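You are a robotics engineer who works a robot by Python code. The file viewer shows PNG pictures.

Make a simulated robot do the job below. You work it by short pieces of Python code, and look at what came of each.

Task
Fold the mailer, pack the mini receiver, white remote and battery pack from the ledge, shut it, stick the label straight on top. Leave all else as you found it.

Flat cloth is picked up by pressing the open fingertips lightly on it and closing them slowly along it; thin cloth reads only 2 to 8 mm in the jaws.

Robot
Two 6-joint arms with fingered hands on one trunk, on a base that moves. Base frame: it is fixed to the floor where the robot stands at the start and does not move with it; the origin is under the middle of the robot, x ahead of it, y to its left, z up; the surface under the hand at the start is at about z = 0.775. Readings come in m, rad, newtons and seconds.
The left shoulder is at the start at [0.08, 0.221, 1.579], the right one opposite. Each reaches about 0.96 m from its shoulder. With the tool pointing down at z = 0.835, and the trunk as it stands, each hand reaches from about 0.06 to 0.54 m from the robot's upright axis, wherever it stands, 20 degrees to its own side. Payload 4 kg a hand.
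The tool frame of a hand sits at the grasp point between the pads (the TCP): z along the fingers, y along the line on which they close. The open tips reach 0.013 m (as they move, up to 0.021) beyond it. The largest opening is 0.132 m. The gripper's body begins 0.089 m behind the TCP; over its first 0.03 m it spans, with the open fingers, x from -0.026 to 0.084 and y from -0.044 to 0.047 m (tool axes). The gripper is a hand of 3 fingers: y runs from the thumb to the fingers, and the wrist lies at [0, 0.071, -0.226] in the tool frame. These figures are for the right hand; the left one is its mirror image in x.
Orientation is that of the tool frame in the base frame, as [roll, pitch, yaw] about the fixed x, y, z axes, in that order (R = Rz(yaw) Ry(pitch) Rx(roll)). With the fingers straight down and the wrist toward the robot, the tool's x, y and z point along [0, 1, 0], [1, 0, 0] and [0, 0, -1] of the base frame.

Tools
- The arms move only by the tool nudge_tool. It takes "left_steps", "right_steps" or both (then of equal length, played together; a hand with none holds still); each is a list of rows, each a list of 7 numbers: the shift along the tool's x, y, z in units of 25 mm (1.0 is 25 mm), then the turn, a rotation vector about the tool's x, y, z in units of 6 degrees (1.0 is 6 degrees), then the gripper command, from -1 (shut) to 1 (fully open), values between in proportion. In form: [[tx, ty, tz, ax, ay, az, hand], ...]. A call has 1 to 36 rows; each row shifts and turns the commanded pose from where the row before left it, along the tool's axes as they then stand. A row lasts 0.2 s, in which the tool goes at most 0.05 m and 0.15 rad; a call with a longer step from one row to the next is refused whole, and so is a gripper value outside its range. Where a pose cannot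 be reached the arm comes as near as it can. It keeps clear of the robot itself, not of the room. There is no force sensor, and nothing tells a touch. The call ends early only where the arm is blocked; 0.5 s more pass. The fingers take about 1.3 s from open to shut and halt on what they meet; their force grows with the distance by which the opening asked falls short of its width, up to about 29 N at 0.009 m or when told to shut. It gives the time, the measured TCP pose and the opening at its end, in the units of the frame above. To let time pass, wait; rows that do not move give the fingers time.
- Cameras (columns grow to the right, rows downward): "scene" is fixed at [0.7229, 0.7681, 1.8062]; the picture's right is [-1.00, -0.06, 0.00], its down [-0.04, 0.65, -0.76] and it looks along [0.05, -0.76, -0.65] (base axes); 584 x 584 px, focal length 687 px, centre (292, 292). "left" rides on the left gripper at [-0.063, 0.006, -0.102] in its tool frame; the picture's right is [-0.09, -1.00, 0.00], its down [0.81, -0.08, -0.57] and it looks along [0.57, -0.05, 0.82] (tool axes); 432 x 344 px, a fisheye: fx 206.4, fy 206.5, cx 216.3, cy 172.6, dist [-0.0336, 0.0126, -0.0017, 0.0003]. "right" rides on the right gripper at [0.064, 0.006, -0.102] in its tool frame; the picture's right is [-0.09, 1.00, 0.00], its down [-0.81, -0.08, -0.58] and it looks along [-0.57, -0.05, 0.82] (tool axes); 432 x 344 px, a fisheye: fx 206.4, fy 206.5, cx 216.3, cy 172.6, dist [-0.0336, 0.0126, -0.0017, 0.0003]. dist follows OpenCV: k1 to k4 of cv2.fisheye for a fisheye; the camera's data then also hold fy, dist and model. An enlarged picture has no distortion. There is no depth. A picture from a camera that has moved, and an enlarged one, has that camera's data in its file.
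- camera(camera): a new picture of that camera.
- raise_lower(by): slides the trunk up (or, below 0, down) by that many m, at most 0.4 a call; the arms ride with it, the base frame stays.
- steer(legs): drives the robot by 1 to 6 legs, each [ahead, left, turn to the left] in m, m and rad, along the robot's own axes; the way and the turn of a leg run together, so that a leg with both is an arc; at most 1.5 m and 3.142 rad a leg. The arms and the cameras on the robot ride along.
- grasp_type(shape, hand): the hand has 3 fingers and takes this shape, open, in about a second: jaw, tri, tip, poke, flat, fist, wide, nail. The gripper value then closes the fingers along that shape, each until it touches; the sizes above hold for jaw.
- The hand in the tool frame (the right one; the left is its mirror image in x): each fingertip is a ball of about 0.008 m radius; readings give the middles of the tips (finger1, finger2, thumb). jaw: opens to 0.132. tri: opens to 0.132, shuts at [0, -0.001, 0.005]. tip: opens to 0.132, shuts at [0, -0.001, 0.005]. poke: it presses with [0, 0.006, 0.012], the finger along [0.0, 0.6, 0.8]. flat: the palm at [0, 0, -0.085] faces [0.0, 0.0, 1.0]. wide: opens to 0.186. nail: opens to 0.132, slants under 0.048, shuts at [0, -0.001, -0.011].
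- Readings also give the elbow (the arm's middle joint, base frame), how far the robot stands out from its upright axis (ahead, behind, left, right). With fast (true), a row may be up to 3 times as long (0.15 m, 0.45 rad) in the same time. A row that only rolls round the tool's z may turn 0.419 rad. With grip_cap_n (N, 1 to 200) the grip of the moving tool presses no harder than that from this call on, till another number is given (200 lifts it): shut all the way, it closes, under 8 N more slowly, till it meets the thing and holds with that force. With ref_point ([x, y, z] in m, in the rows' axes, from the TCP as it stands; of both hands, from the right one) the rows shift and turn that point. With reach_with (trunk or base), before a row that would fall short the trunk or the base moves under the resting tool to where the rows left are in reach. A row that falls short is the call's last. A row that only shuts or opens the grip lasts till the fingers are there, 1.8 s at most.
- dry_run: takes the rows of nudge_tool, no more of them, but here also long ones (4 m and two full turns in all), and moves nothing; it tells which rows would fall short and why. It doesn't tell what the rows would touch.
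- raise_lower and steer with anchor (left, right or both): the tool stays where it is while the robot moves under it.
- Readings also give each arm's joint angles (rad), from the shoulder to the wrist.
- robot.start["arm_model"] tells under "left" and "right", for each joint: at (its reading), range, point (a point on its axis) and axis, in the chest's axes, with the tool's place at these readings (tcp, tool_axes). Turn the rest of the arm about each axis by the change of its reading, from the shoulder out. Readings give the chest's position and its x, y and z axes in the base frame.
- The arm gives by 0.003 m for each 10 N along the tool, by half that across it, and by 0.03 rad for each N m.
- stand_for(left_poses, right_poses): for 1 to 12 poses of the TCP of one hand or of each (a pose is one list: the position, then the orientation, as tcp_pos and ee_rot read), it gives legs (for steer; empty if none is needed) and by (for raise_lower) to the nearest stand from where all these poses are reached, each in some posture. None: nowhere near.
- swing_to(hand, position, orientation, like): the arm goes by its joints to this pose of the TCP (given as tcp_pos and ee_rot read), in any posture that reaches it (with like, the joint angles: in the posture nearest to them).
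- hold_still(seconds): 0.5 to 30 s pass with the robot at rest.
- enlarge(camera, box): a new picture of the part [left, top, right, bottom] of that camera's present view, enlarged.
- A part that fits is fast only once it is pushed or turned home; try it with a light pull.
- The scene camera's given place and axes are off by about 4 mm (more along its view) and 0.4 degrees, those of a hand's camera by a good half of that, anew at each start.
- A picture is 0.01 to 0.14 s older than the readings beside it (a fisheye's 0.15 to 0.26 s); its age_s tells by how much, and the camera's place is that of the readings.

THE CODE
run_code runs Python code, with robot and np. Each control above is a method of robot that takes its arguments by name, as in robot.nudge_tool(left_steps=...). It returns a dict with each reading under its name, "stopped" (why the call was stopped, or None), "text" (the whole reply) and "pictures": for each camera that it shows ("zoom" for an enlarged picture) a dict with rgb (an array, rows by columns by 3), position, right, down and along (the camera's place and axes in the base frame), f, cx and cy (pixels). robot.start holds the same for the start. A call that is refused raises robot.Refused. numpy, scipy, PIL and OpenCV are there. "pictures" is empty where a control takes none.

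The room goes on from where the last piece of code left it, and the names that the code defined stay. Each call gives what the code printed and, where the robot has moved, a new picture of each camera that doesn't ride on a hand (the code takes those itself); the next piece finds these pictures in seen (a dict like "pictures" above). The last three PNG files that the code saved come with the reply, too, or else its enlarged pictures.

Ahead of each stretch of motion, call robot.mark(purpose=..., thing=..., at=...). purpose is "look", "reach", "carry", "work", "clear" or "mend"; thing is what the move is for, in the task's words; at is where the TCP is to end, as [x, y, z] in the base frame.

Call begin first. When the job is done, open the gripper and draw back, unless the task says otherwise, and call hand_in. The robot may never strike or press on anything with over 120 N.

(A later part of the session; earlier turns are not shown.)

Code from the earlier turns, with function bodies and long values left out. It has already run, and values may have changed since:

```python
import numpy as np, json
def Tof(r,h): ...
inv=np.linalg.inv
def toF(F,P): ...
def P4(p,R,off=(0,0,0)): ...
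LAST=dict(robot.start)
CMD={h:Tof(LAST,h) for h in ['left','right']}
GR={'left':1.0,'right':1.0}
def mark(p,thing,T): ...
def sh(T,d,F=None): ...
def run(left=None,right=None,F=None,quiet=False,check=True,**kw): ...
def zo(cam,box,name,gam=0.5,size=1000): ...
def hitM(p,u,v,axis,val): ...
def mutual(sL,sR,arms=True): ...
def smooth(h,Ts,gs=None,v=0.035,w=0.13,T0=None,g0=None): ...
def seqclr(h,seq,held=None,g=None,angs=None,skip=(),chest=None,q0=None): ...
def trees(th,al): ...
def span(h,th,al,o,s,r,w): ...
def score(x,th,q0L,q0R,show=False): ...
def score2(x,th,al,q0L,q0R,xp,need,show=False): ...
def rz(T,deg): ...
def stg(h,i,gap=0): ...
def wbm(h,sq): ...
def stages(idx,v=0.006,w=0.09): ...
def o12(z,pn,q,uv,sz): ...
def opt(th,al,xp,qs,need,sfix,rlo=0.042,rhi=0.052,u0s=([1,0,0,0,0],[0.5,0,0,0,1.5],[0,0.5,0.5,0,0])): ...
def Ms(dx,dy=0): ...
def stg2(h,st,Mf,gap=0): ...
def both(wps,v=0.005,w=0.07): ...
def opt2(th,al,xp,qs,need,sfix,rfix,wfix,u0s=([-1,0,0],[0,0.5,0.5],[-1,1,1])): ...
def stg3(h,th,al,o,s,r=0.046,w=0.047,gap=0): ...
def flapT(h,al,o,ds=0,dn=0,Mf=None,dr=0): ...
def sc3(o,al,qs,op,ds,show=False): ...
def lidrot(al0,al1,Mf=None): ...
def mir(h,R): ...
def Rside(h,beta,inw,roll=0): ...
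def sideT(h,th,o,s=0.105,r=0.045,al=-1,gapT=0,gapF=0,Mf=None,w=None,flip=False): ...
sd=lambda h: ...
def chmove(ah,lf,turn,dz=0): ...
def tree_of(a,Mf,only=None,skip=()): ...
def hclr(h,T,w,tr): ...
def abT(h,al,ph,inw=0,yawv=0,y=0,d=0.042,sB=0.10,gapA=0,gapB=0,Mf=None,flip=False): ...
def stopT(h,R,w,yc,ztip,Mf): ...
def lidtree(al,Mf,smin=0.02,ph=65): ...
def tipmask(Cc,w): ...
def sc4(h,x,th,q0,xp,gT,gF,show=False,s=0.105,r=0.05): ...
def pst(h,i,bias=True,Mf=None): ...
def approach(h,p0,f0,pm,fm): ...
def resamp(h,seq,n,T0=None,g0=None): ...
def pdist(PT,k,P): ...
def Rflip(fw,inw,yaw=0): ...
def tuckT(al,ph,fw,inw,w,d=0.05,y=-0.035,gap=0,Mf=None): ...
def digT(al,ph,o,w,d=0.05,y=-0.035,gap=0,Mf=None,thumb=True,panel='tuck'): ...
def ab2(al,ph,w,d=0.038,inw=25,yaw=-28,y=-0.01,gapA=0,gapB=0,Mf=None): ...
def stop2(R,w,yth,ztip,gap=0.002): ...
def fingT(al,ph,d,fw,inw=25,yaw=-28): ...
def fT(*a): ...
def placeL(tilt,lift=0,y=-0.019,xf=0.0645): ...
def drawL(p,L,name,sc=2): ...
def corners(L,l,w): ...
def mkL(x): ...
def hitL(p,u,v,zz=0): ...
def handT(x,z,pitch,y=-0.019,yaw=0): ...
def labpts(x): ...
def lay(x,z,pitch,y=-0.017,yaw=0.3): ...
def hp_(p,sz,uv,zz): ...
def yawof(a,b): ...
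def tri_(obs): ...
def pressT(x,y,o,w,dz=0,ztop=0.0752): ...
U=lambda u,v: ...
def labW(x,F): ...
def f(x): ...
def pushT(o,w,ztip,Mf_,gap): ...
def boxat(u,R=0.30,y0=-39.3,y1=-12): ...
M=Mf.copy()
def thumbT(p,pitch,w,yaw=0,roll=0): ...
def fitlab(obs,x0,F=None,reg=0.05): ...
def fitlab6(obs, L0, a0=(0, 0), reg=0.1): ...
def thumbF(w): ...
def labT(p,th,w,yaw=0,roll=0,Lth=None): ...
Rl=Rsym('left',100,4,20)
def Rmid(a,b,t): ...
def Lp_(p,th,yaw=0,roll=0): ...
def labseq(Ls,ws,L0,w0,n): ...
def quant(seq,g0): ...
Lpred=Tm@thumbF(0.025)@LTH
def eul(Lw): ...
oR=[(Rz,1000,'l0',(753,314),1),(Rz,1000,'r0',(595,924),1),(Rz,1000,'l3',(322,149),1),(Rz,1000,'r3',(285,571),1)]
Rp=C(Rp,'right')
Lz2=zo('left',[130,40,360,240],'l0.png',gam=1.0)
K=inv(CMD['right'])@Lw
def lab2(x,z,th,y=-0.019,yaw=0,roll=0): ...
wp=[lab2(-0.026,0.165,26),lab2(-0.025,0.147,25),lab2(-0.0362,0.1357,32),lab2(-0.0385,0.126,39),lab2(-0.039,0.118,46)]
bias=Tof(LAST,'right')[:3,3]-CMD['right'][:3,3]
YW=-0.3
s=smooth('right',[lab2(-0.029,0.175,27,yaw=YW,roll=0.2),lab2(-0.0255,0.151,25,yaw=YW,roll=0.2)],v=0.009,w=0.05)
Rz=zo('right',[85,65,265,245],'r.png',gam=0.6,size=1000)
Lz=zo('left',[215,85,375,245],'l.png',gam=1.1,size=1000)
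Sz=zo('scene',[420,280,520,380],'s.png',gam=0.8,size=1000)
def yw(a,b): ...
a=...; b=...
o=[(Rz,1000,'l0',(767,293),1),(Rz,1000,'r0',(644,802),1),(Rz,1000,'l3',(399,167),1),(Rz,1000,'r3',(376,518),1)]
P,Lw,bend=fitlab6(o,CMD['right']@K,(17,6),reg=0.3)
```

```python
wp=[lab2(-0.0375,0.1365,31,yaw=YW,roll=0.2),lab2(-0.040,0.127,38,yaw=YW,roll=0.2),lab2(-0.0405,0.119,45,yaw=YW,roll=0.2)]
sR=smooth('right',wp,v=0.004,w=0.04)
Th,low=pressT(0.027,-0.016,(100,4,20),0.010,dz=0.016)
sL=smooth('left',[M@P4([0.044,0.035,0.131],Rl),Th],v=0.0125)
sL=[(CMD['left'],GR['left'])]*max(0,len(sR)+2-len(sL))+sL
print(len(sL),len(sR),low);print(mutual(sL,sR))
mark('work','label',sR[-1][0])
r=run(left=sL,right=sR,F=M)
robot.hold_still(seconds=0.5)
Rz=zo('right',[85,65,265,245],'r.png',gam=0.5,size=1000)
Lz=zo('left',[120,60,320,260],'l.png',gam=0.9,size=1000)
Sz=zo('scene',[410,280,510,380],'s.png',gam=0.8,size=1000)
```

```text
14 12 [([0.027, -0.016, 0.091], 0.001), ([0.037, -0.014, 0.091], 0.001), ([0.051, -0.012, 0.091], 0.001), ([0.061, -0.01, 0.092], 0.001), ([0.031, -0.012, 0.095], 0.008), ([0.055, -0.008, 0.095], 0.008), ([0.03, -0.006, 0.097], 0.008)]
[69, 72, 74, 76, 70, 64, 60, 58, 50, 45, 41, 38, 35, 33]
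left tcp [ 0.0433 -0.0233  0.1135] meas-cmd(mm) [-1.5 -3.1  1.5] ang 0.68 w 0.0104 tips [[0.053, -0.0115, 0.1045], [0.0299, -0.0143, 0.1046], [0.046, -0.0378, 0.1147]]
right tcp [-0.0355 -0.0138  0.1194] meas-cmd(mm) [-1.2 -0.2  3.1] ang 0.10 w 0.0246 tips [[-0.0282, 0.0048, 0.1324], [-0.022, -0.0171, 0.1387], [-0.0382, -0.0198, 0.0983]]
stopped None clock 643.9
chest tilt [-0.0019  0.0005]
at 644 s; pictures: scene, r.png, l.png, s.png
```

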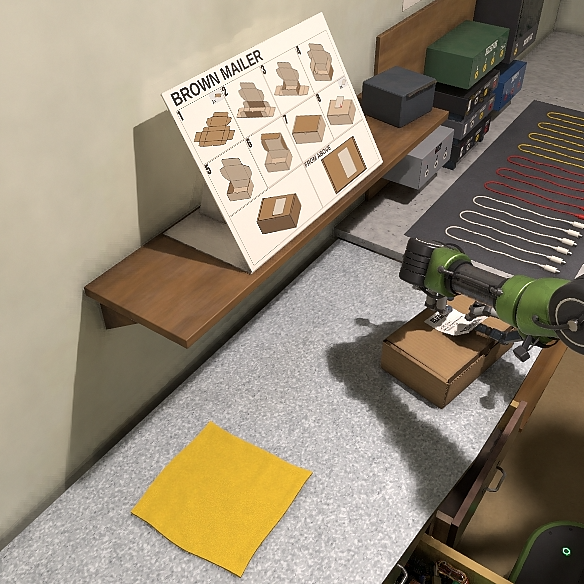

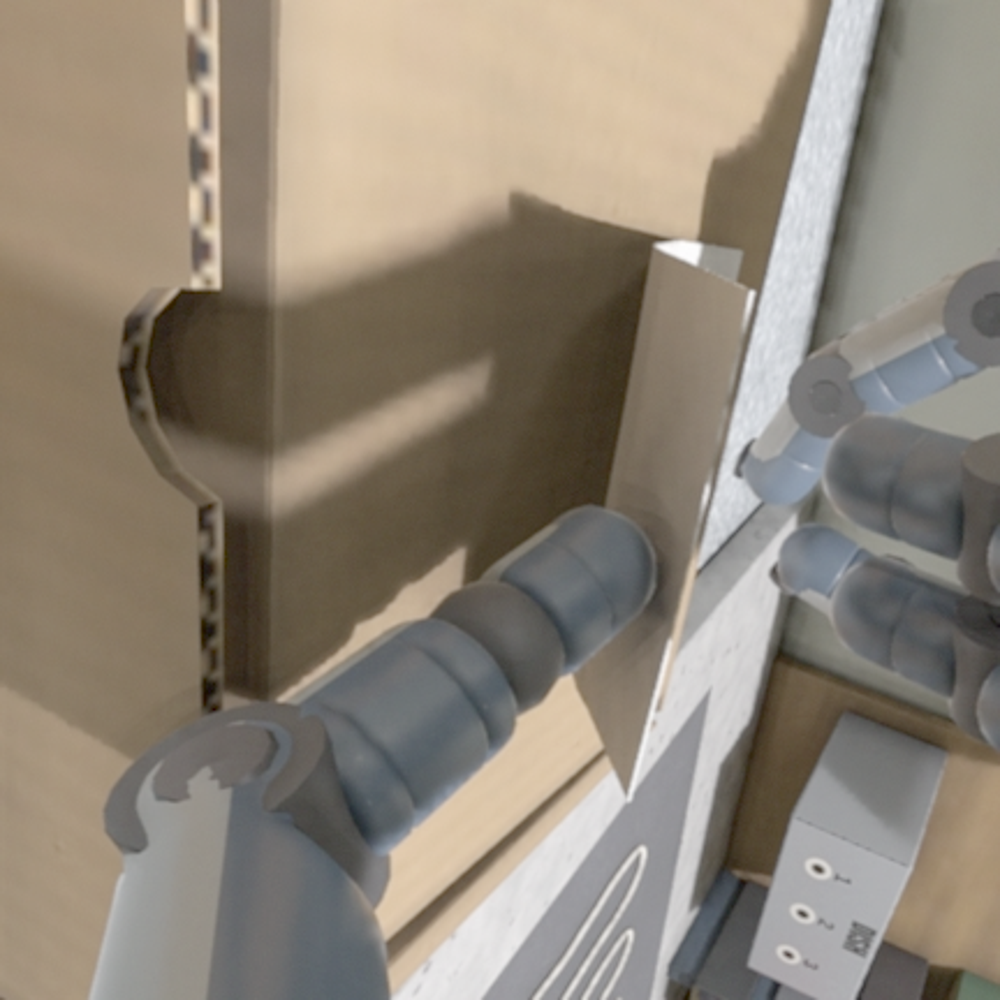

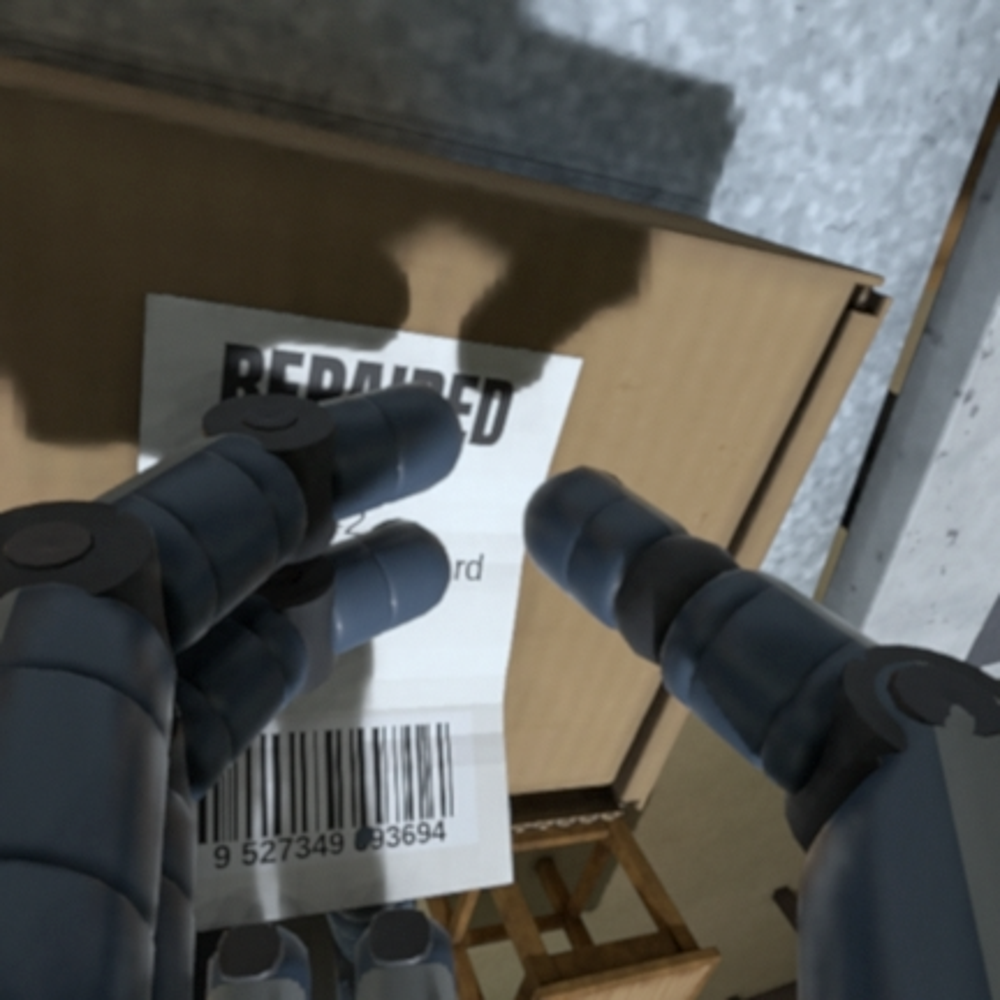

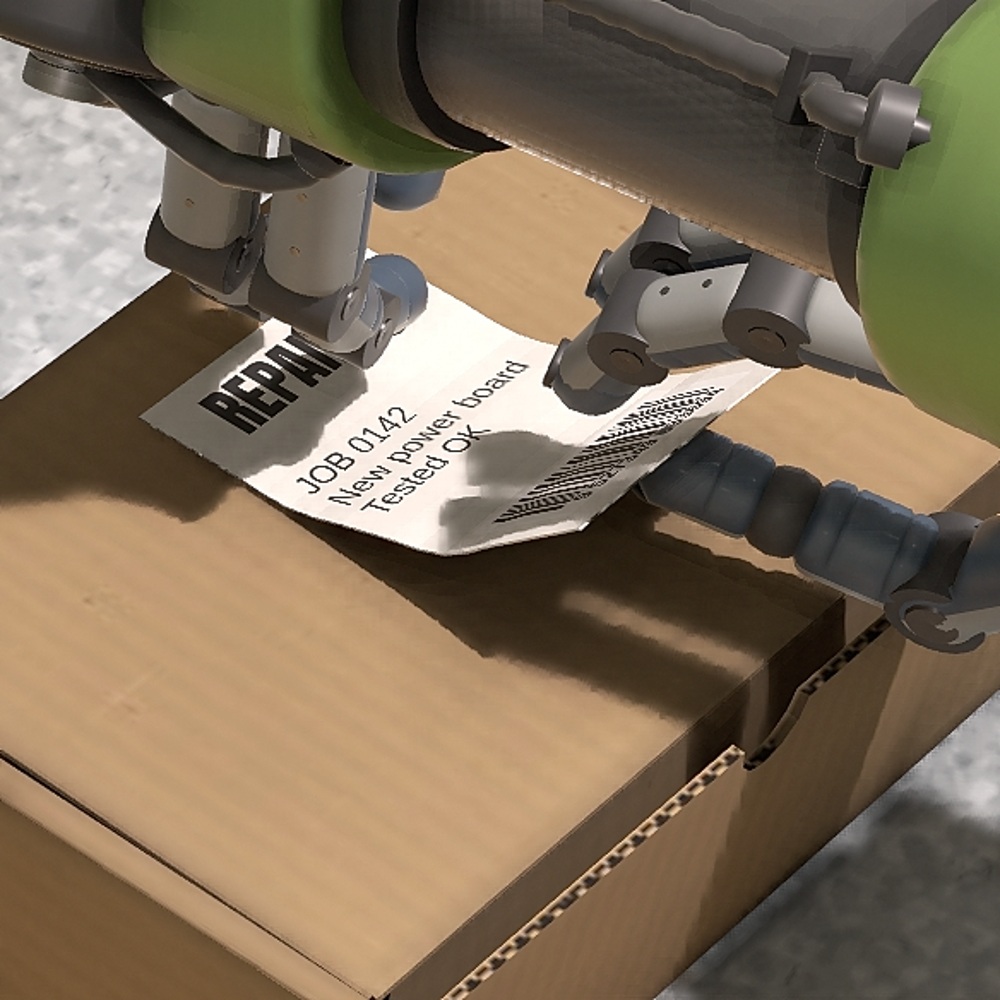

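```python
for nm,p,u1,u2 in (('lab L',Lz,(146,293),(584,359)),('back L',Lz,(0,83),(850,278)),('lab side L',Lz,(584,359),(535,520)),('lid side L',Lz,(853,292),(613,785))):
    a=hp_(p,1000,u1,0.0748);b=hp_(p,1000,u2,0.0748);print(nm,a,b,yw(a,b),np.linalg.norm(a-b).round(4))
Tp,low=pressT(0.028,-0.016,(100,4,20),0.010,dz=-0.0085)
T1,_=pressT(0.028,-0.016,(100,4,20),0.010,dz=0.001)
s=smooth('left',[T1],v=0.005)+smooth('left',[Tp],v=0.002,T0=T1)
print(len(s),mutual(s,[(CMD['right'],GR['right'])]))
mark('work','label',Tp)
r=run(left=s,F=M)
robot.hold_still(seconds=0.5)
Rz=zo('right',[85,65,265,245],'r.png',gam=0.5,size=1000)
Lz=zo('left',[120,60,320,260],'l.png',gam=0.9,size=1000)
Sz=zo('scene',[380,290,510,420],'s.png',gam=0.8,size=1000)
```

```text
lab L [0.0593 0.0194 0.0748] [ 0.0582 -0.0561  0.0748] -0.83 0.0755
back L [0.0827 0.0368 0.0748] [ 0.0811 -0.1094  0.0748] -0.63 0.1462
lab side L [ 0.0582 -0.0561  0.0748] [ 0.0236 -0.0564  0.0748] -89.5 0.0346
lid side L [ 0.0787 -0.1118  0.0748] [-0.0623 -0.1081  0.0748] -91.5 0.141
9 [34, 34, 34, 34, 34, 34, 34, 34, 34]
left tcp [ 0.0463 -0.0224  0.0892] meas-cmd(mm) [ 0.5 -2.2  1.7] ang 0.56 w 0.0108 tips [[0.0573, -0.0119, 0.0805], [0.0326, -0.0144, 0.0806], [0.049, -0.0369, 0.0904]]
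right tcp [-0.0357 -0.0136  0.1194] meas-cmd(mm) [-1.4 -0.   3.1] ang 0.09 w 0.0247 tips [[-0.0285, 0.005, 0.1324], [-0.0223, -0.0169, 0.1387], [-0.0384, -0.0196, 0.0983]]
stopped None clock 646.9
chest tilt [-0.0014  0.0001]
at 647 s; pictures: scene, r.png, l.png, s.png
```

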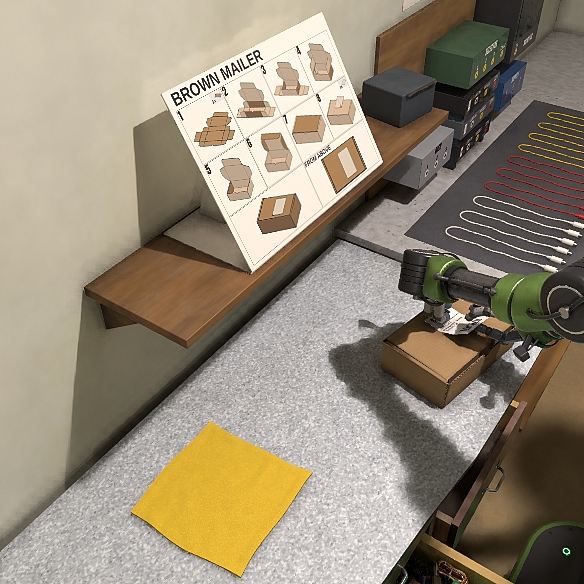

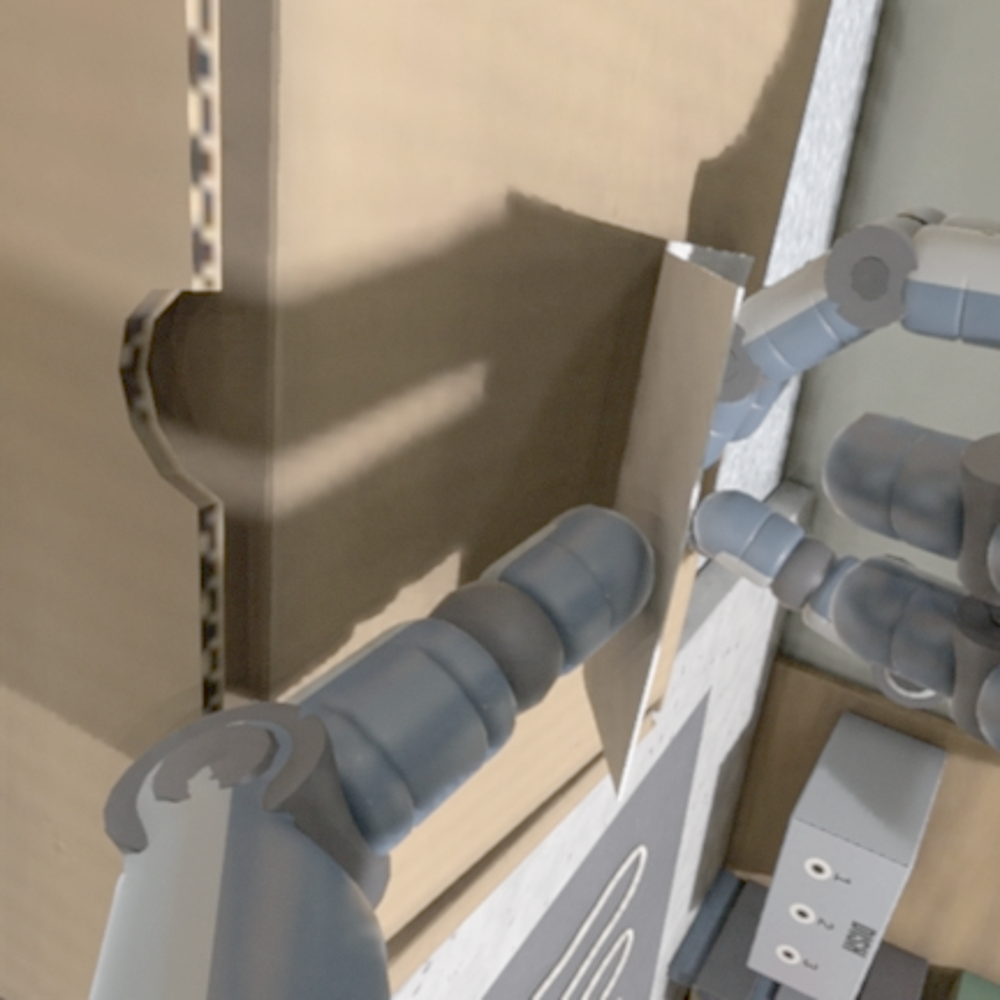

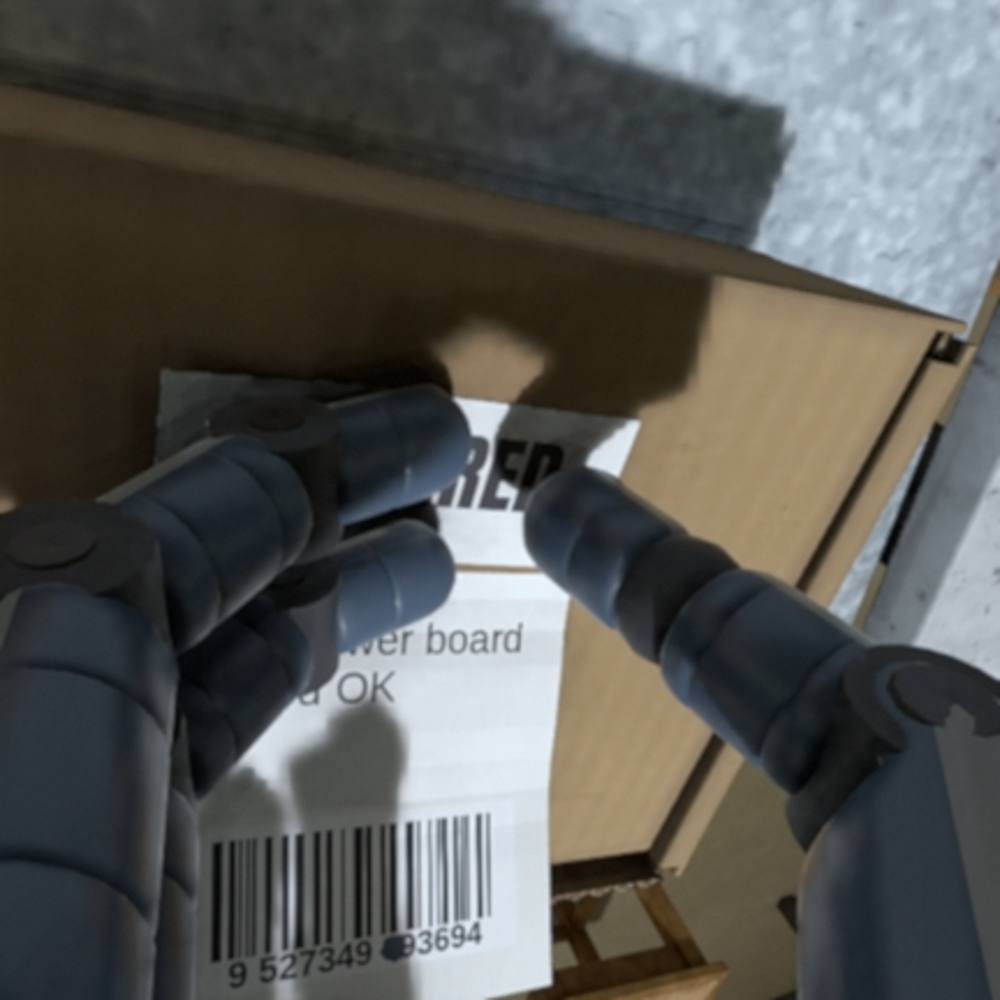

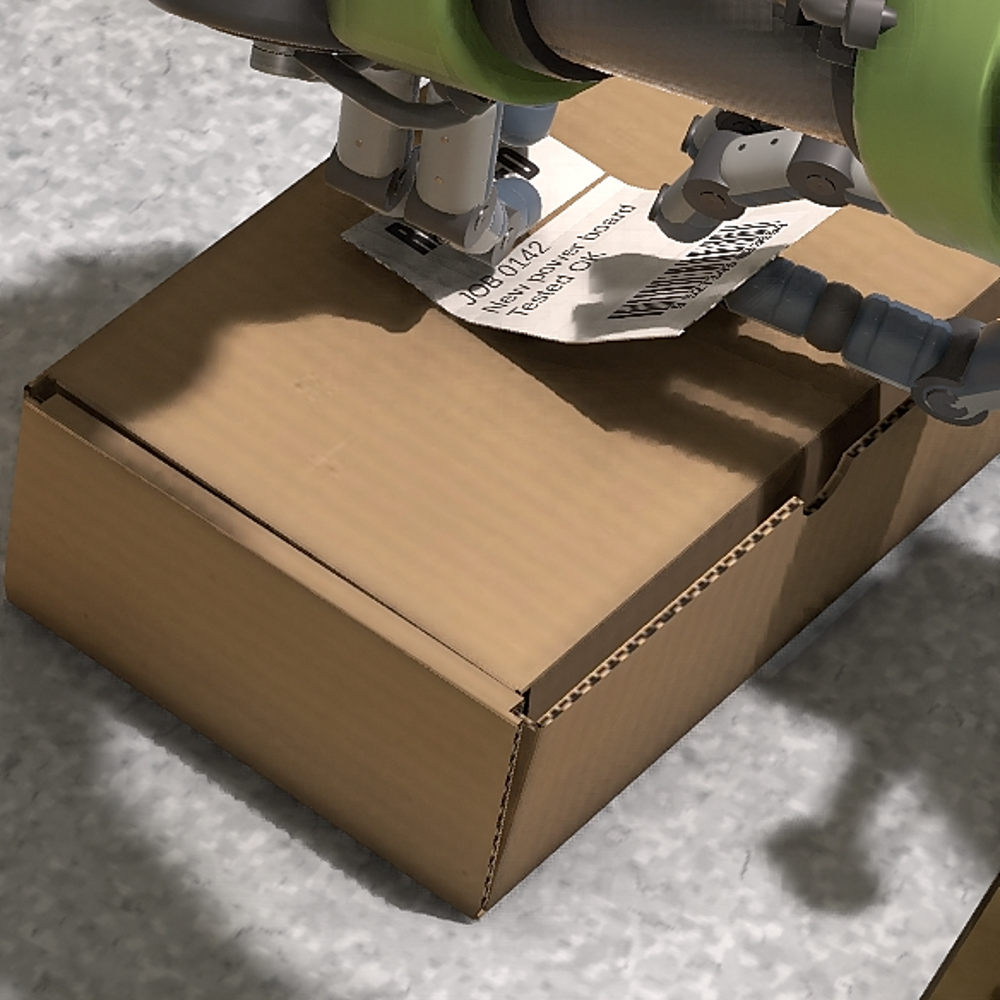

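```python
Tp2=sh(CMD['left'],[-0.001,0,-0.005],M)
s=smooth('left',[Tp2],v=0.002)
mark('work','label',Tp2)
r=run(left=s,F=M)
Rz=zo('right',[85,65,265,245],'r.png',gam=0.5,size=1000)
Lz=zo('left',[120,60,320,260],'l.png',gam=0.9,size=1000)
Sz=zo('scene',[380,290,510,420],'s.png',gam=0.8,size=1000)
```

```text
left tcp [ 0.046  -0.0232  0.0898] meas-cmd(mm) [ 1.3 -3.   7.3] ang 0.51 w 0.0113 tips [[0.0564, -0.0125, 0.0823], [0.0324, -0.016, 0.0815], [0.0487, -0.0377, 0.091]]
right tcp [-0.0358 -0.0135  0.1194] meas-cmd(mm) [-1.5 -0.   3.1] ang 0.09 w 0.0261 tips [[-0.0286, 0.005, 0.1324], [-0.0224, -0.0169, 0.1387], [-0.0385, -0.02, 0.0984]]
stopped None clock 648.5
chest tilt [-0.0009  0.    ]
at 649 s; pictures: scene, r.png, l.png, s.png
```

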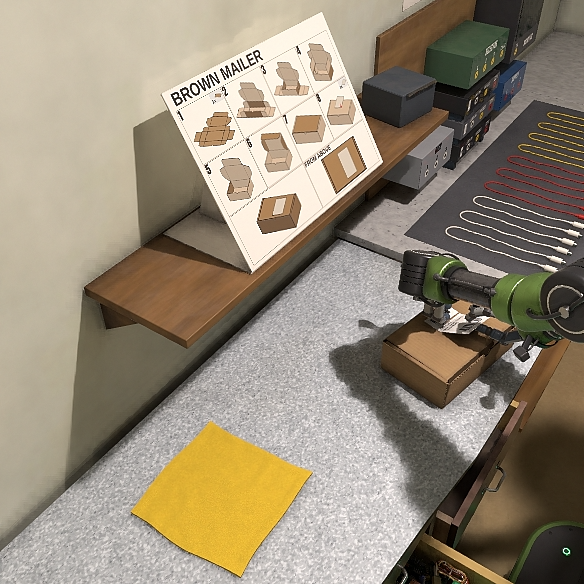

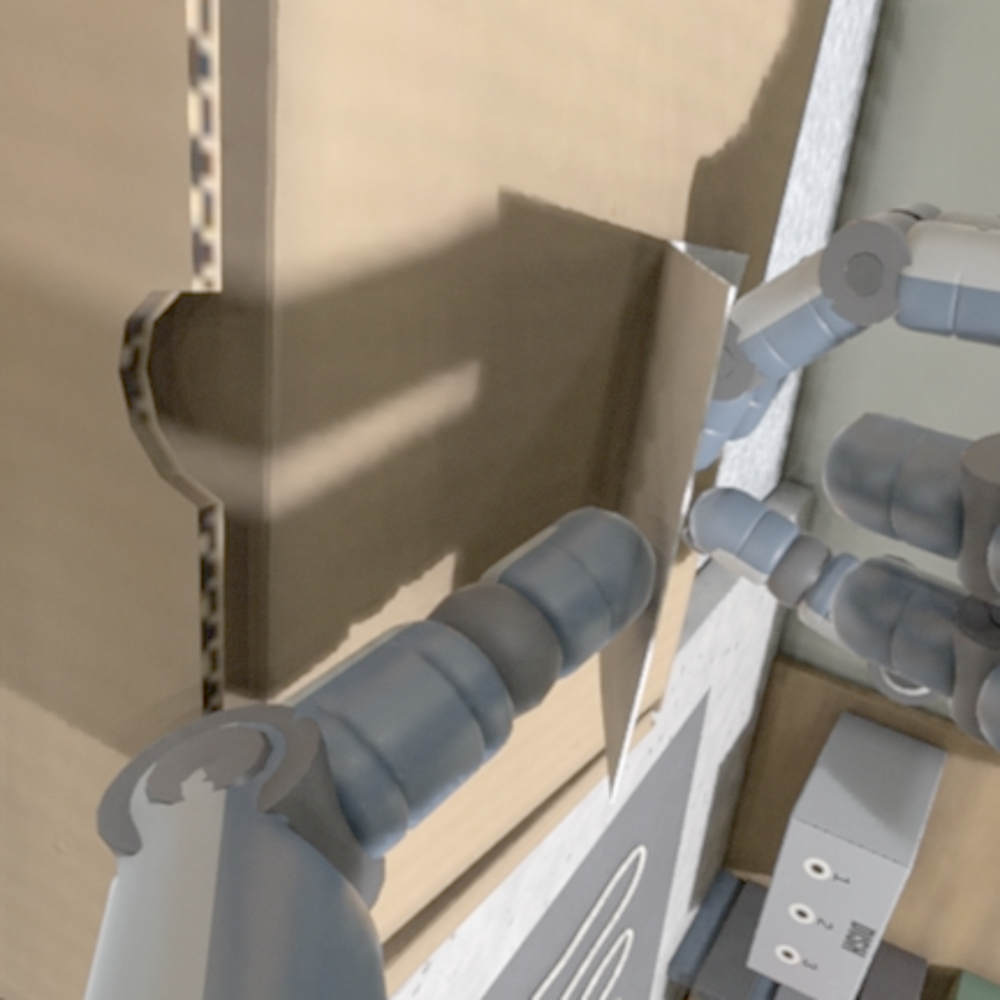

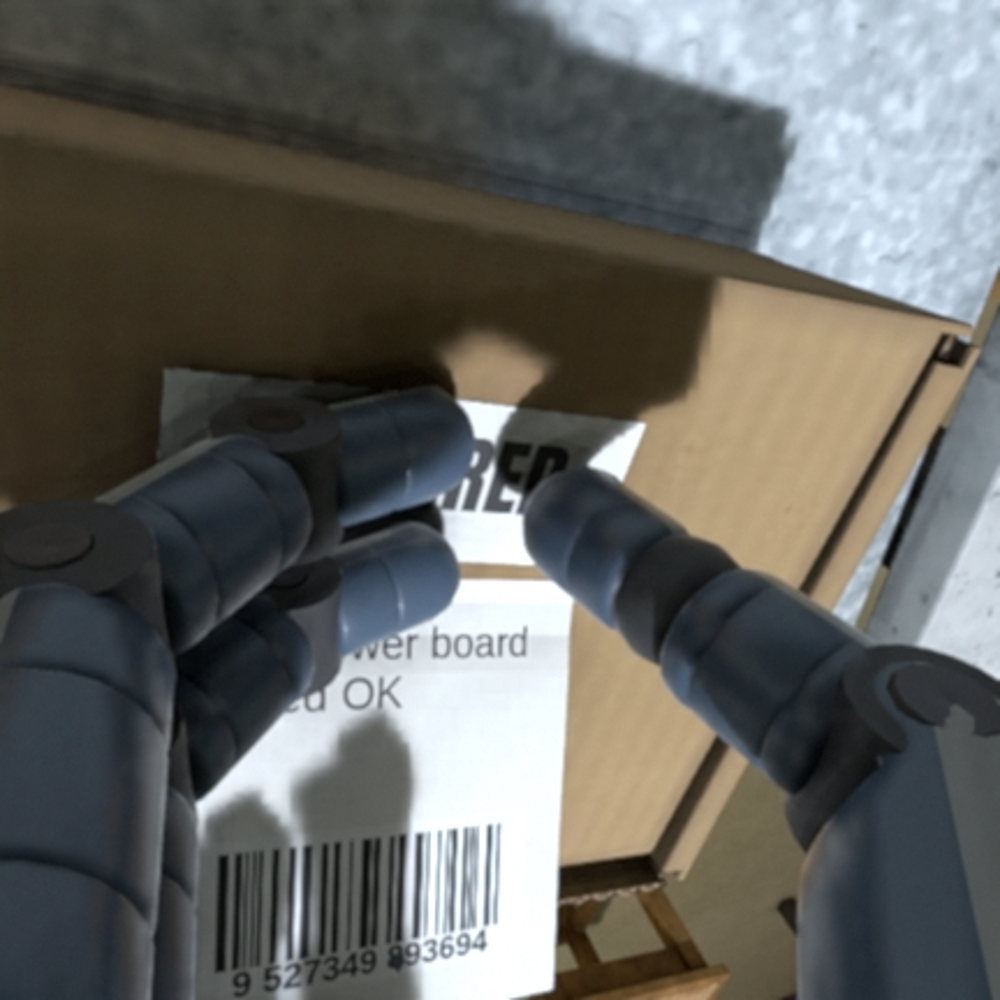

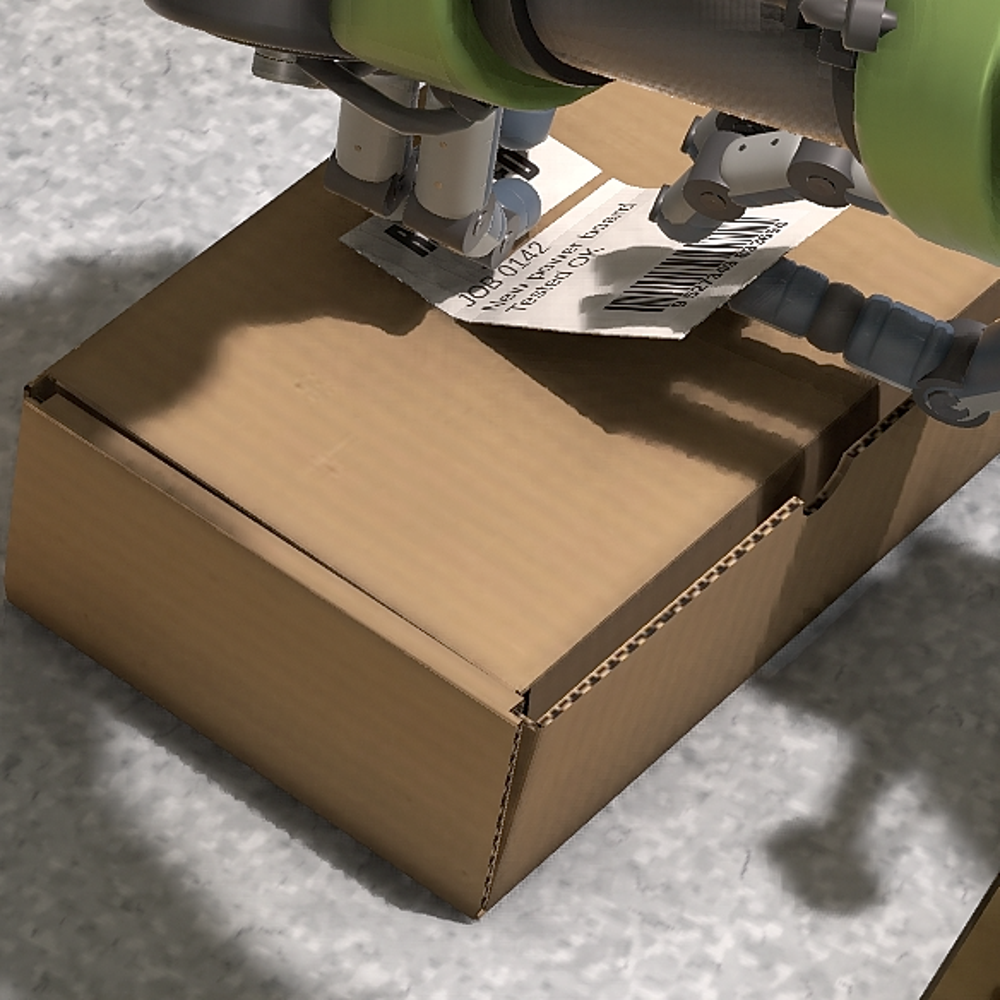

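```python
print(hp_(Lz,1000,(500,571),0.073),hp_(Lz,1000,(644,422),0.073))
T1=sh(CMD['right'],[-0.008,0,-0.001],M)
s=smooth('right',[T1],v=0.002)
mark('clear','label',T1)
r=run(right=s,F=M)
Rz=zo('right',[85,65,265,245],'r.png',gam=0.5,size=1000)
Lz=zo('left',[120,90,320,290],'l.png',gam=0.9,size=1000)
Sz=zo('scene',[415,290,505,380],'s.png',gam=0.8,size=1000)
```

```text
[ 0.0261 -0.0376  0.073 ] [ 0.0563 -0.0562  0.073 ]
left tcp [ 0.045  -0.0235  0.0903] meas-cmd(mm) [ 0.3 -3.4  7.8] ang 0.58 w 0.0102 tips [[0.0561, -0.0121, 0.0819], [0.0316, -0.0155, 0.0811], [0.0477, -0.0381, 0.0915]]
right tcp [-0.042  -0.0151  0.1177] meas-cmd(mm) [ 0.3 -1.6  2.4] ang 0.22 w 0.0261 tips [[-0.0348, 0.0034, 0.1308], [-0.0286, -0.0185, 0.137], [-0.0455, -0.0213, 0.0961]]
stopped None clock 650.2
chest tilt [-0.0011  0.0001]
at 650 s; pictures: scene, r.png, l.png, s.png
```

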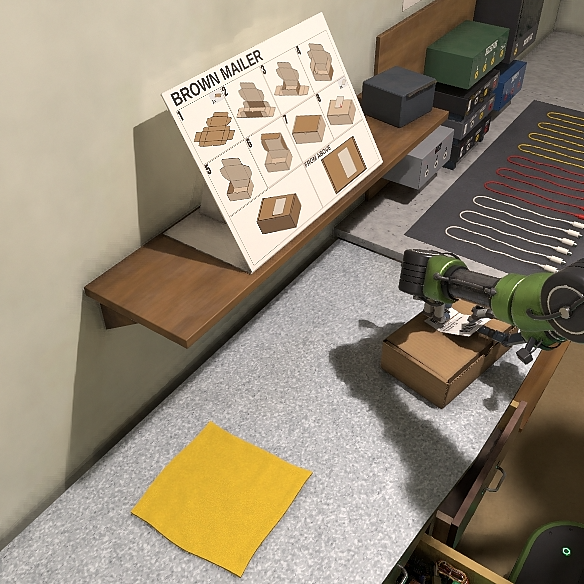

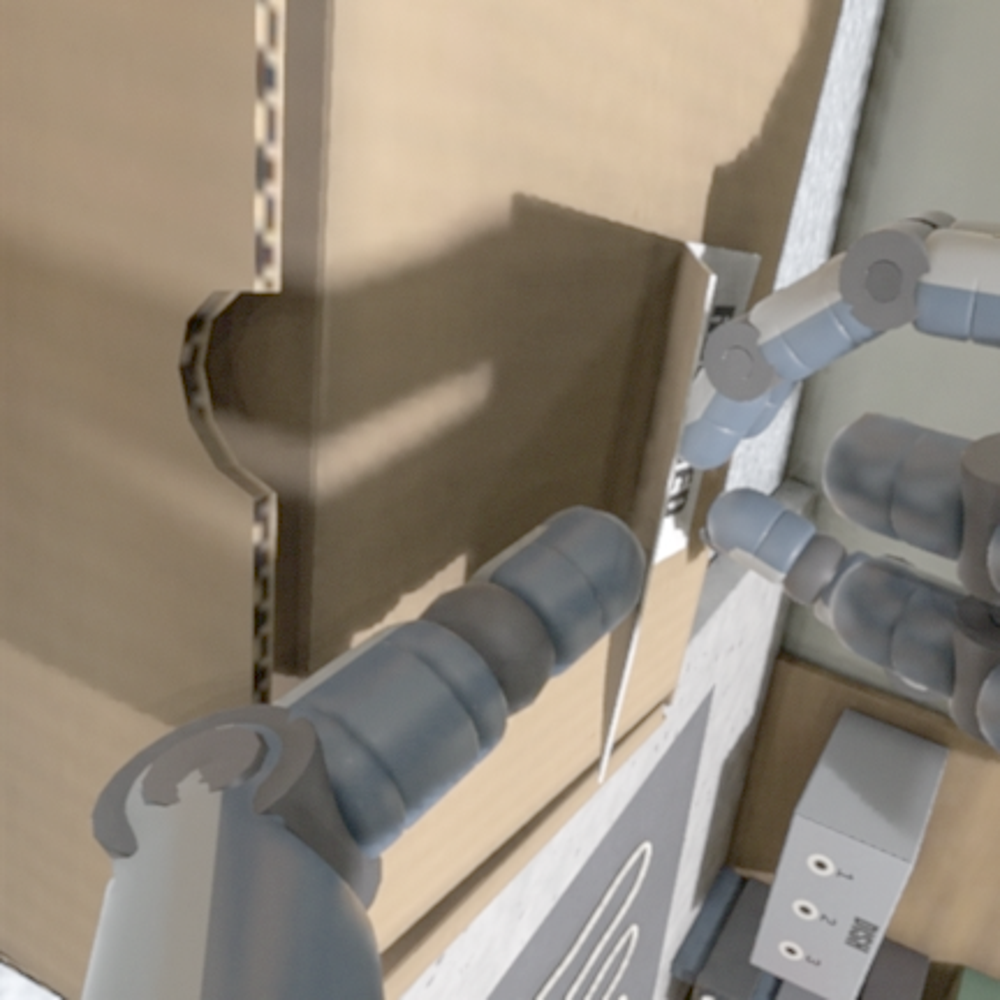

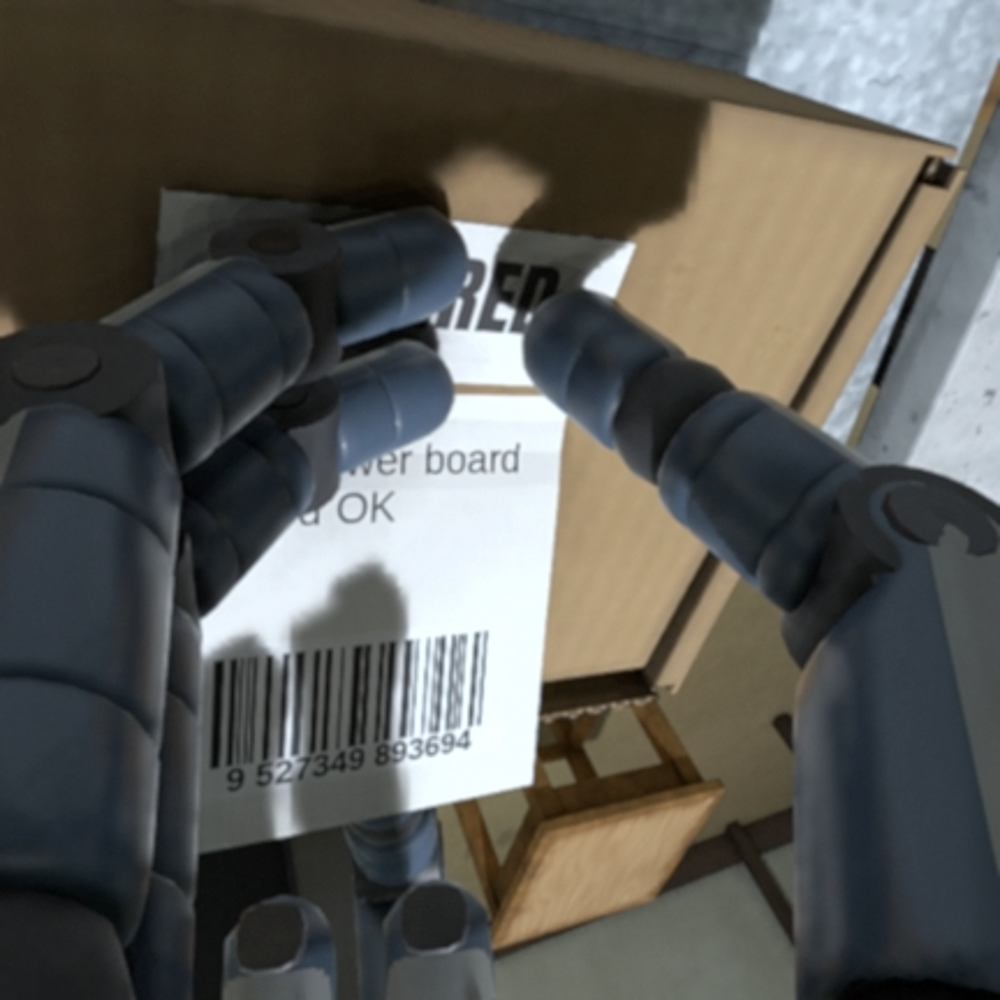

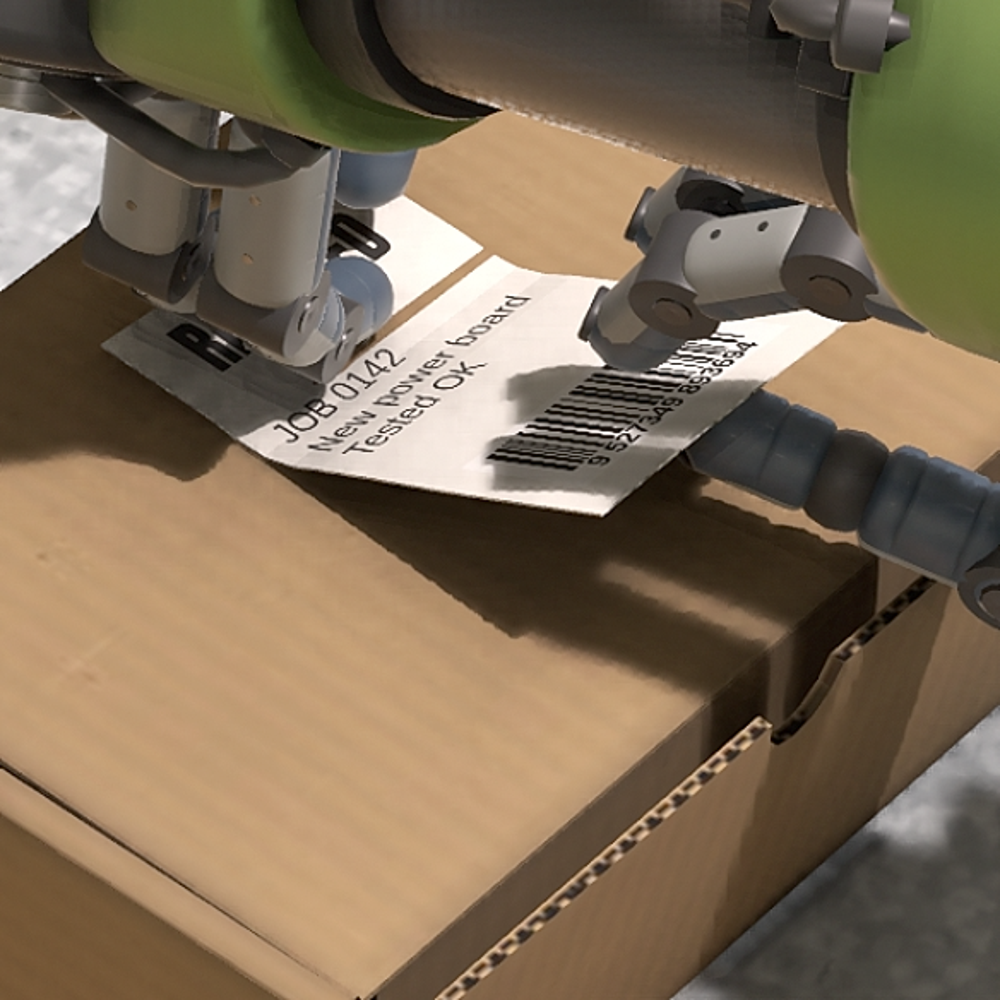

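```python
T1=sh(CMD['right'],[-0.014,0,-0.001],M)
s=smooth('right',[T1],v=0.0024)
mark('clear','label',T1)
r=run(right=s,F=M)
robot.hold_still(seconds=0.5)
Rz=zo('right',[85,65,265,245],'r.png',gam=0.5,size=1000)
Lz=zo('left',[120,90,320,290],'l.png',gam=0.9,size=1000)
Sz=zo('scene',[415,290,505,380],'s.png',gam=0.8,size=1000)
```

```text
left tcp [ 0.0449 -0.024   0.0907] meas-cmd(mm) [ 0.2 -3.8  8.2] ang 0.58 w 0.0124 tips [[0.0555, -0.0119, 0.0816], [0.0311, -0.015, 0.0811], [0.0476, -0.0386, 0.0919]]
right tcp [-0.0586 -0.0149  0.1169] meas-cmd(mm) [-2.3 -1.4  2.6] ang 0.10 w 0.0244 tips [[-0.0514, 0.0037, 0.1299], [-0.0451, -0.0182, 0.1362], [-0.0612, -0.0208, 0.0971]]
stopped None clock 652.3
chest tilt [-0.0004  0.0003]
at 653 s; pictures: scene, r.png, l.png, s.png
```

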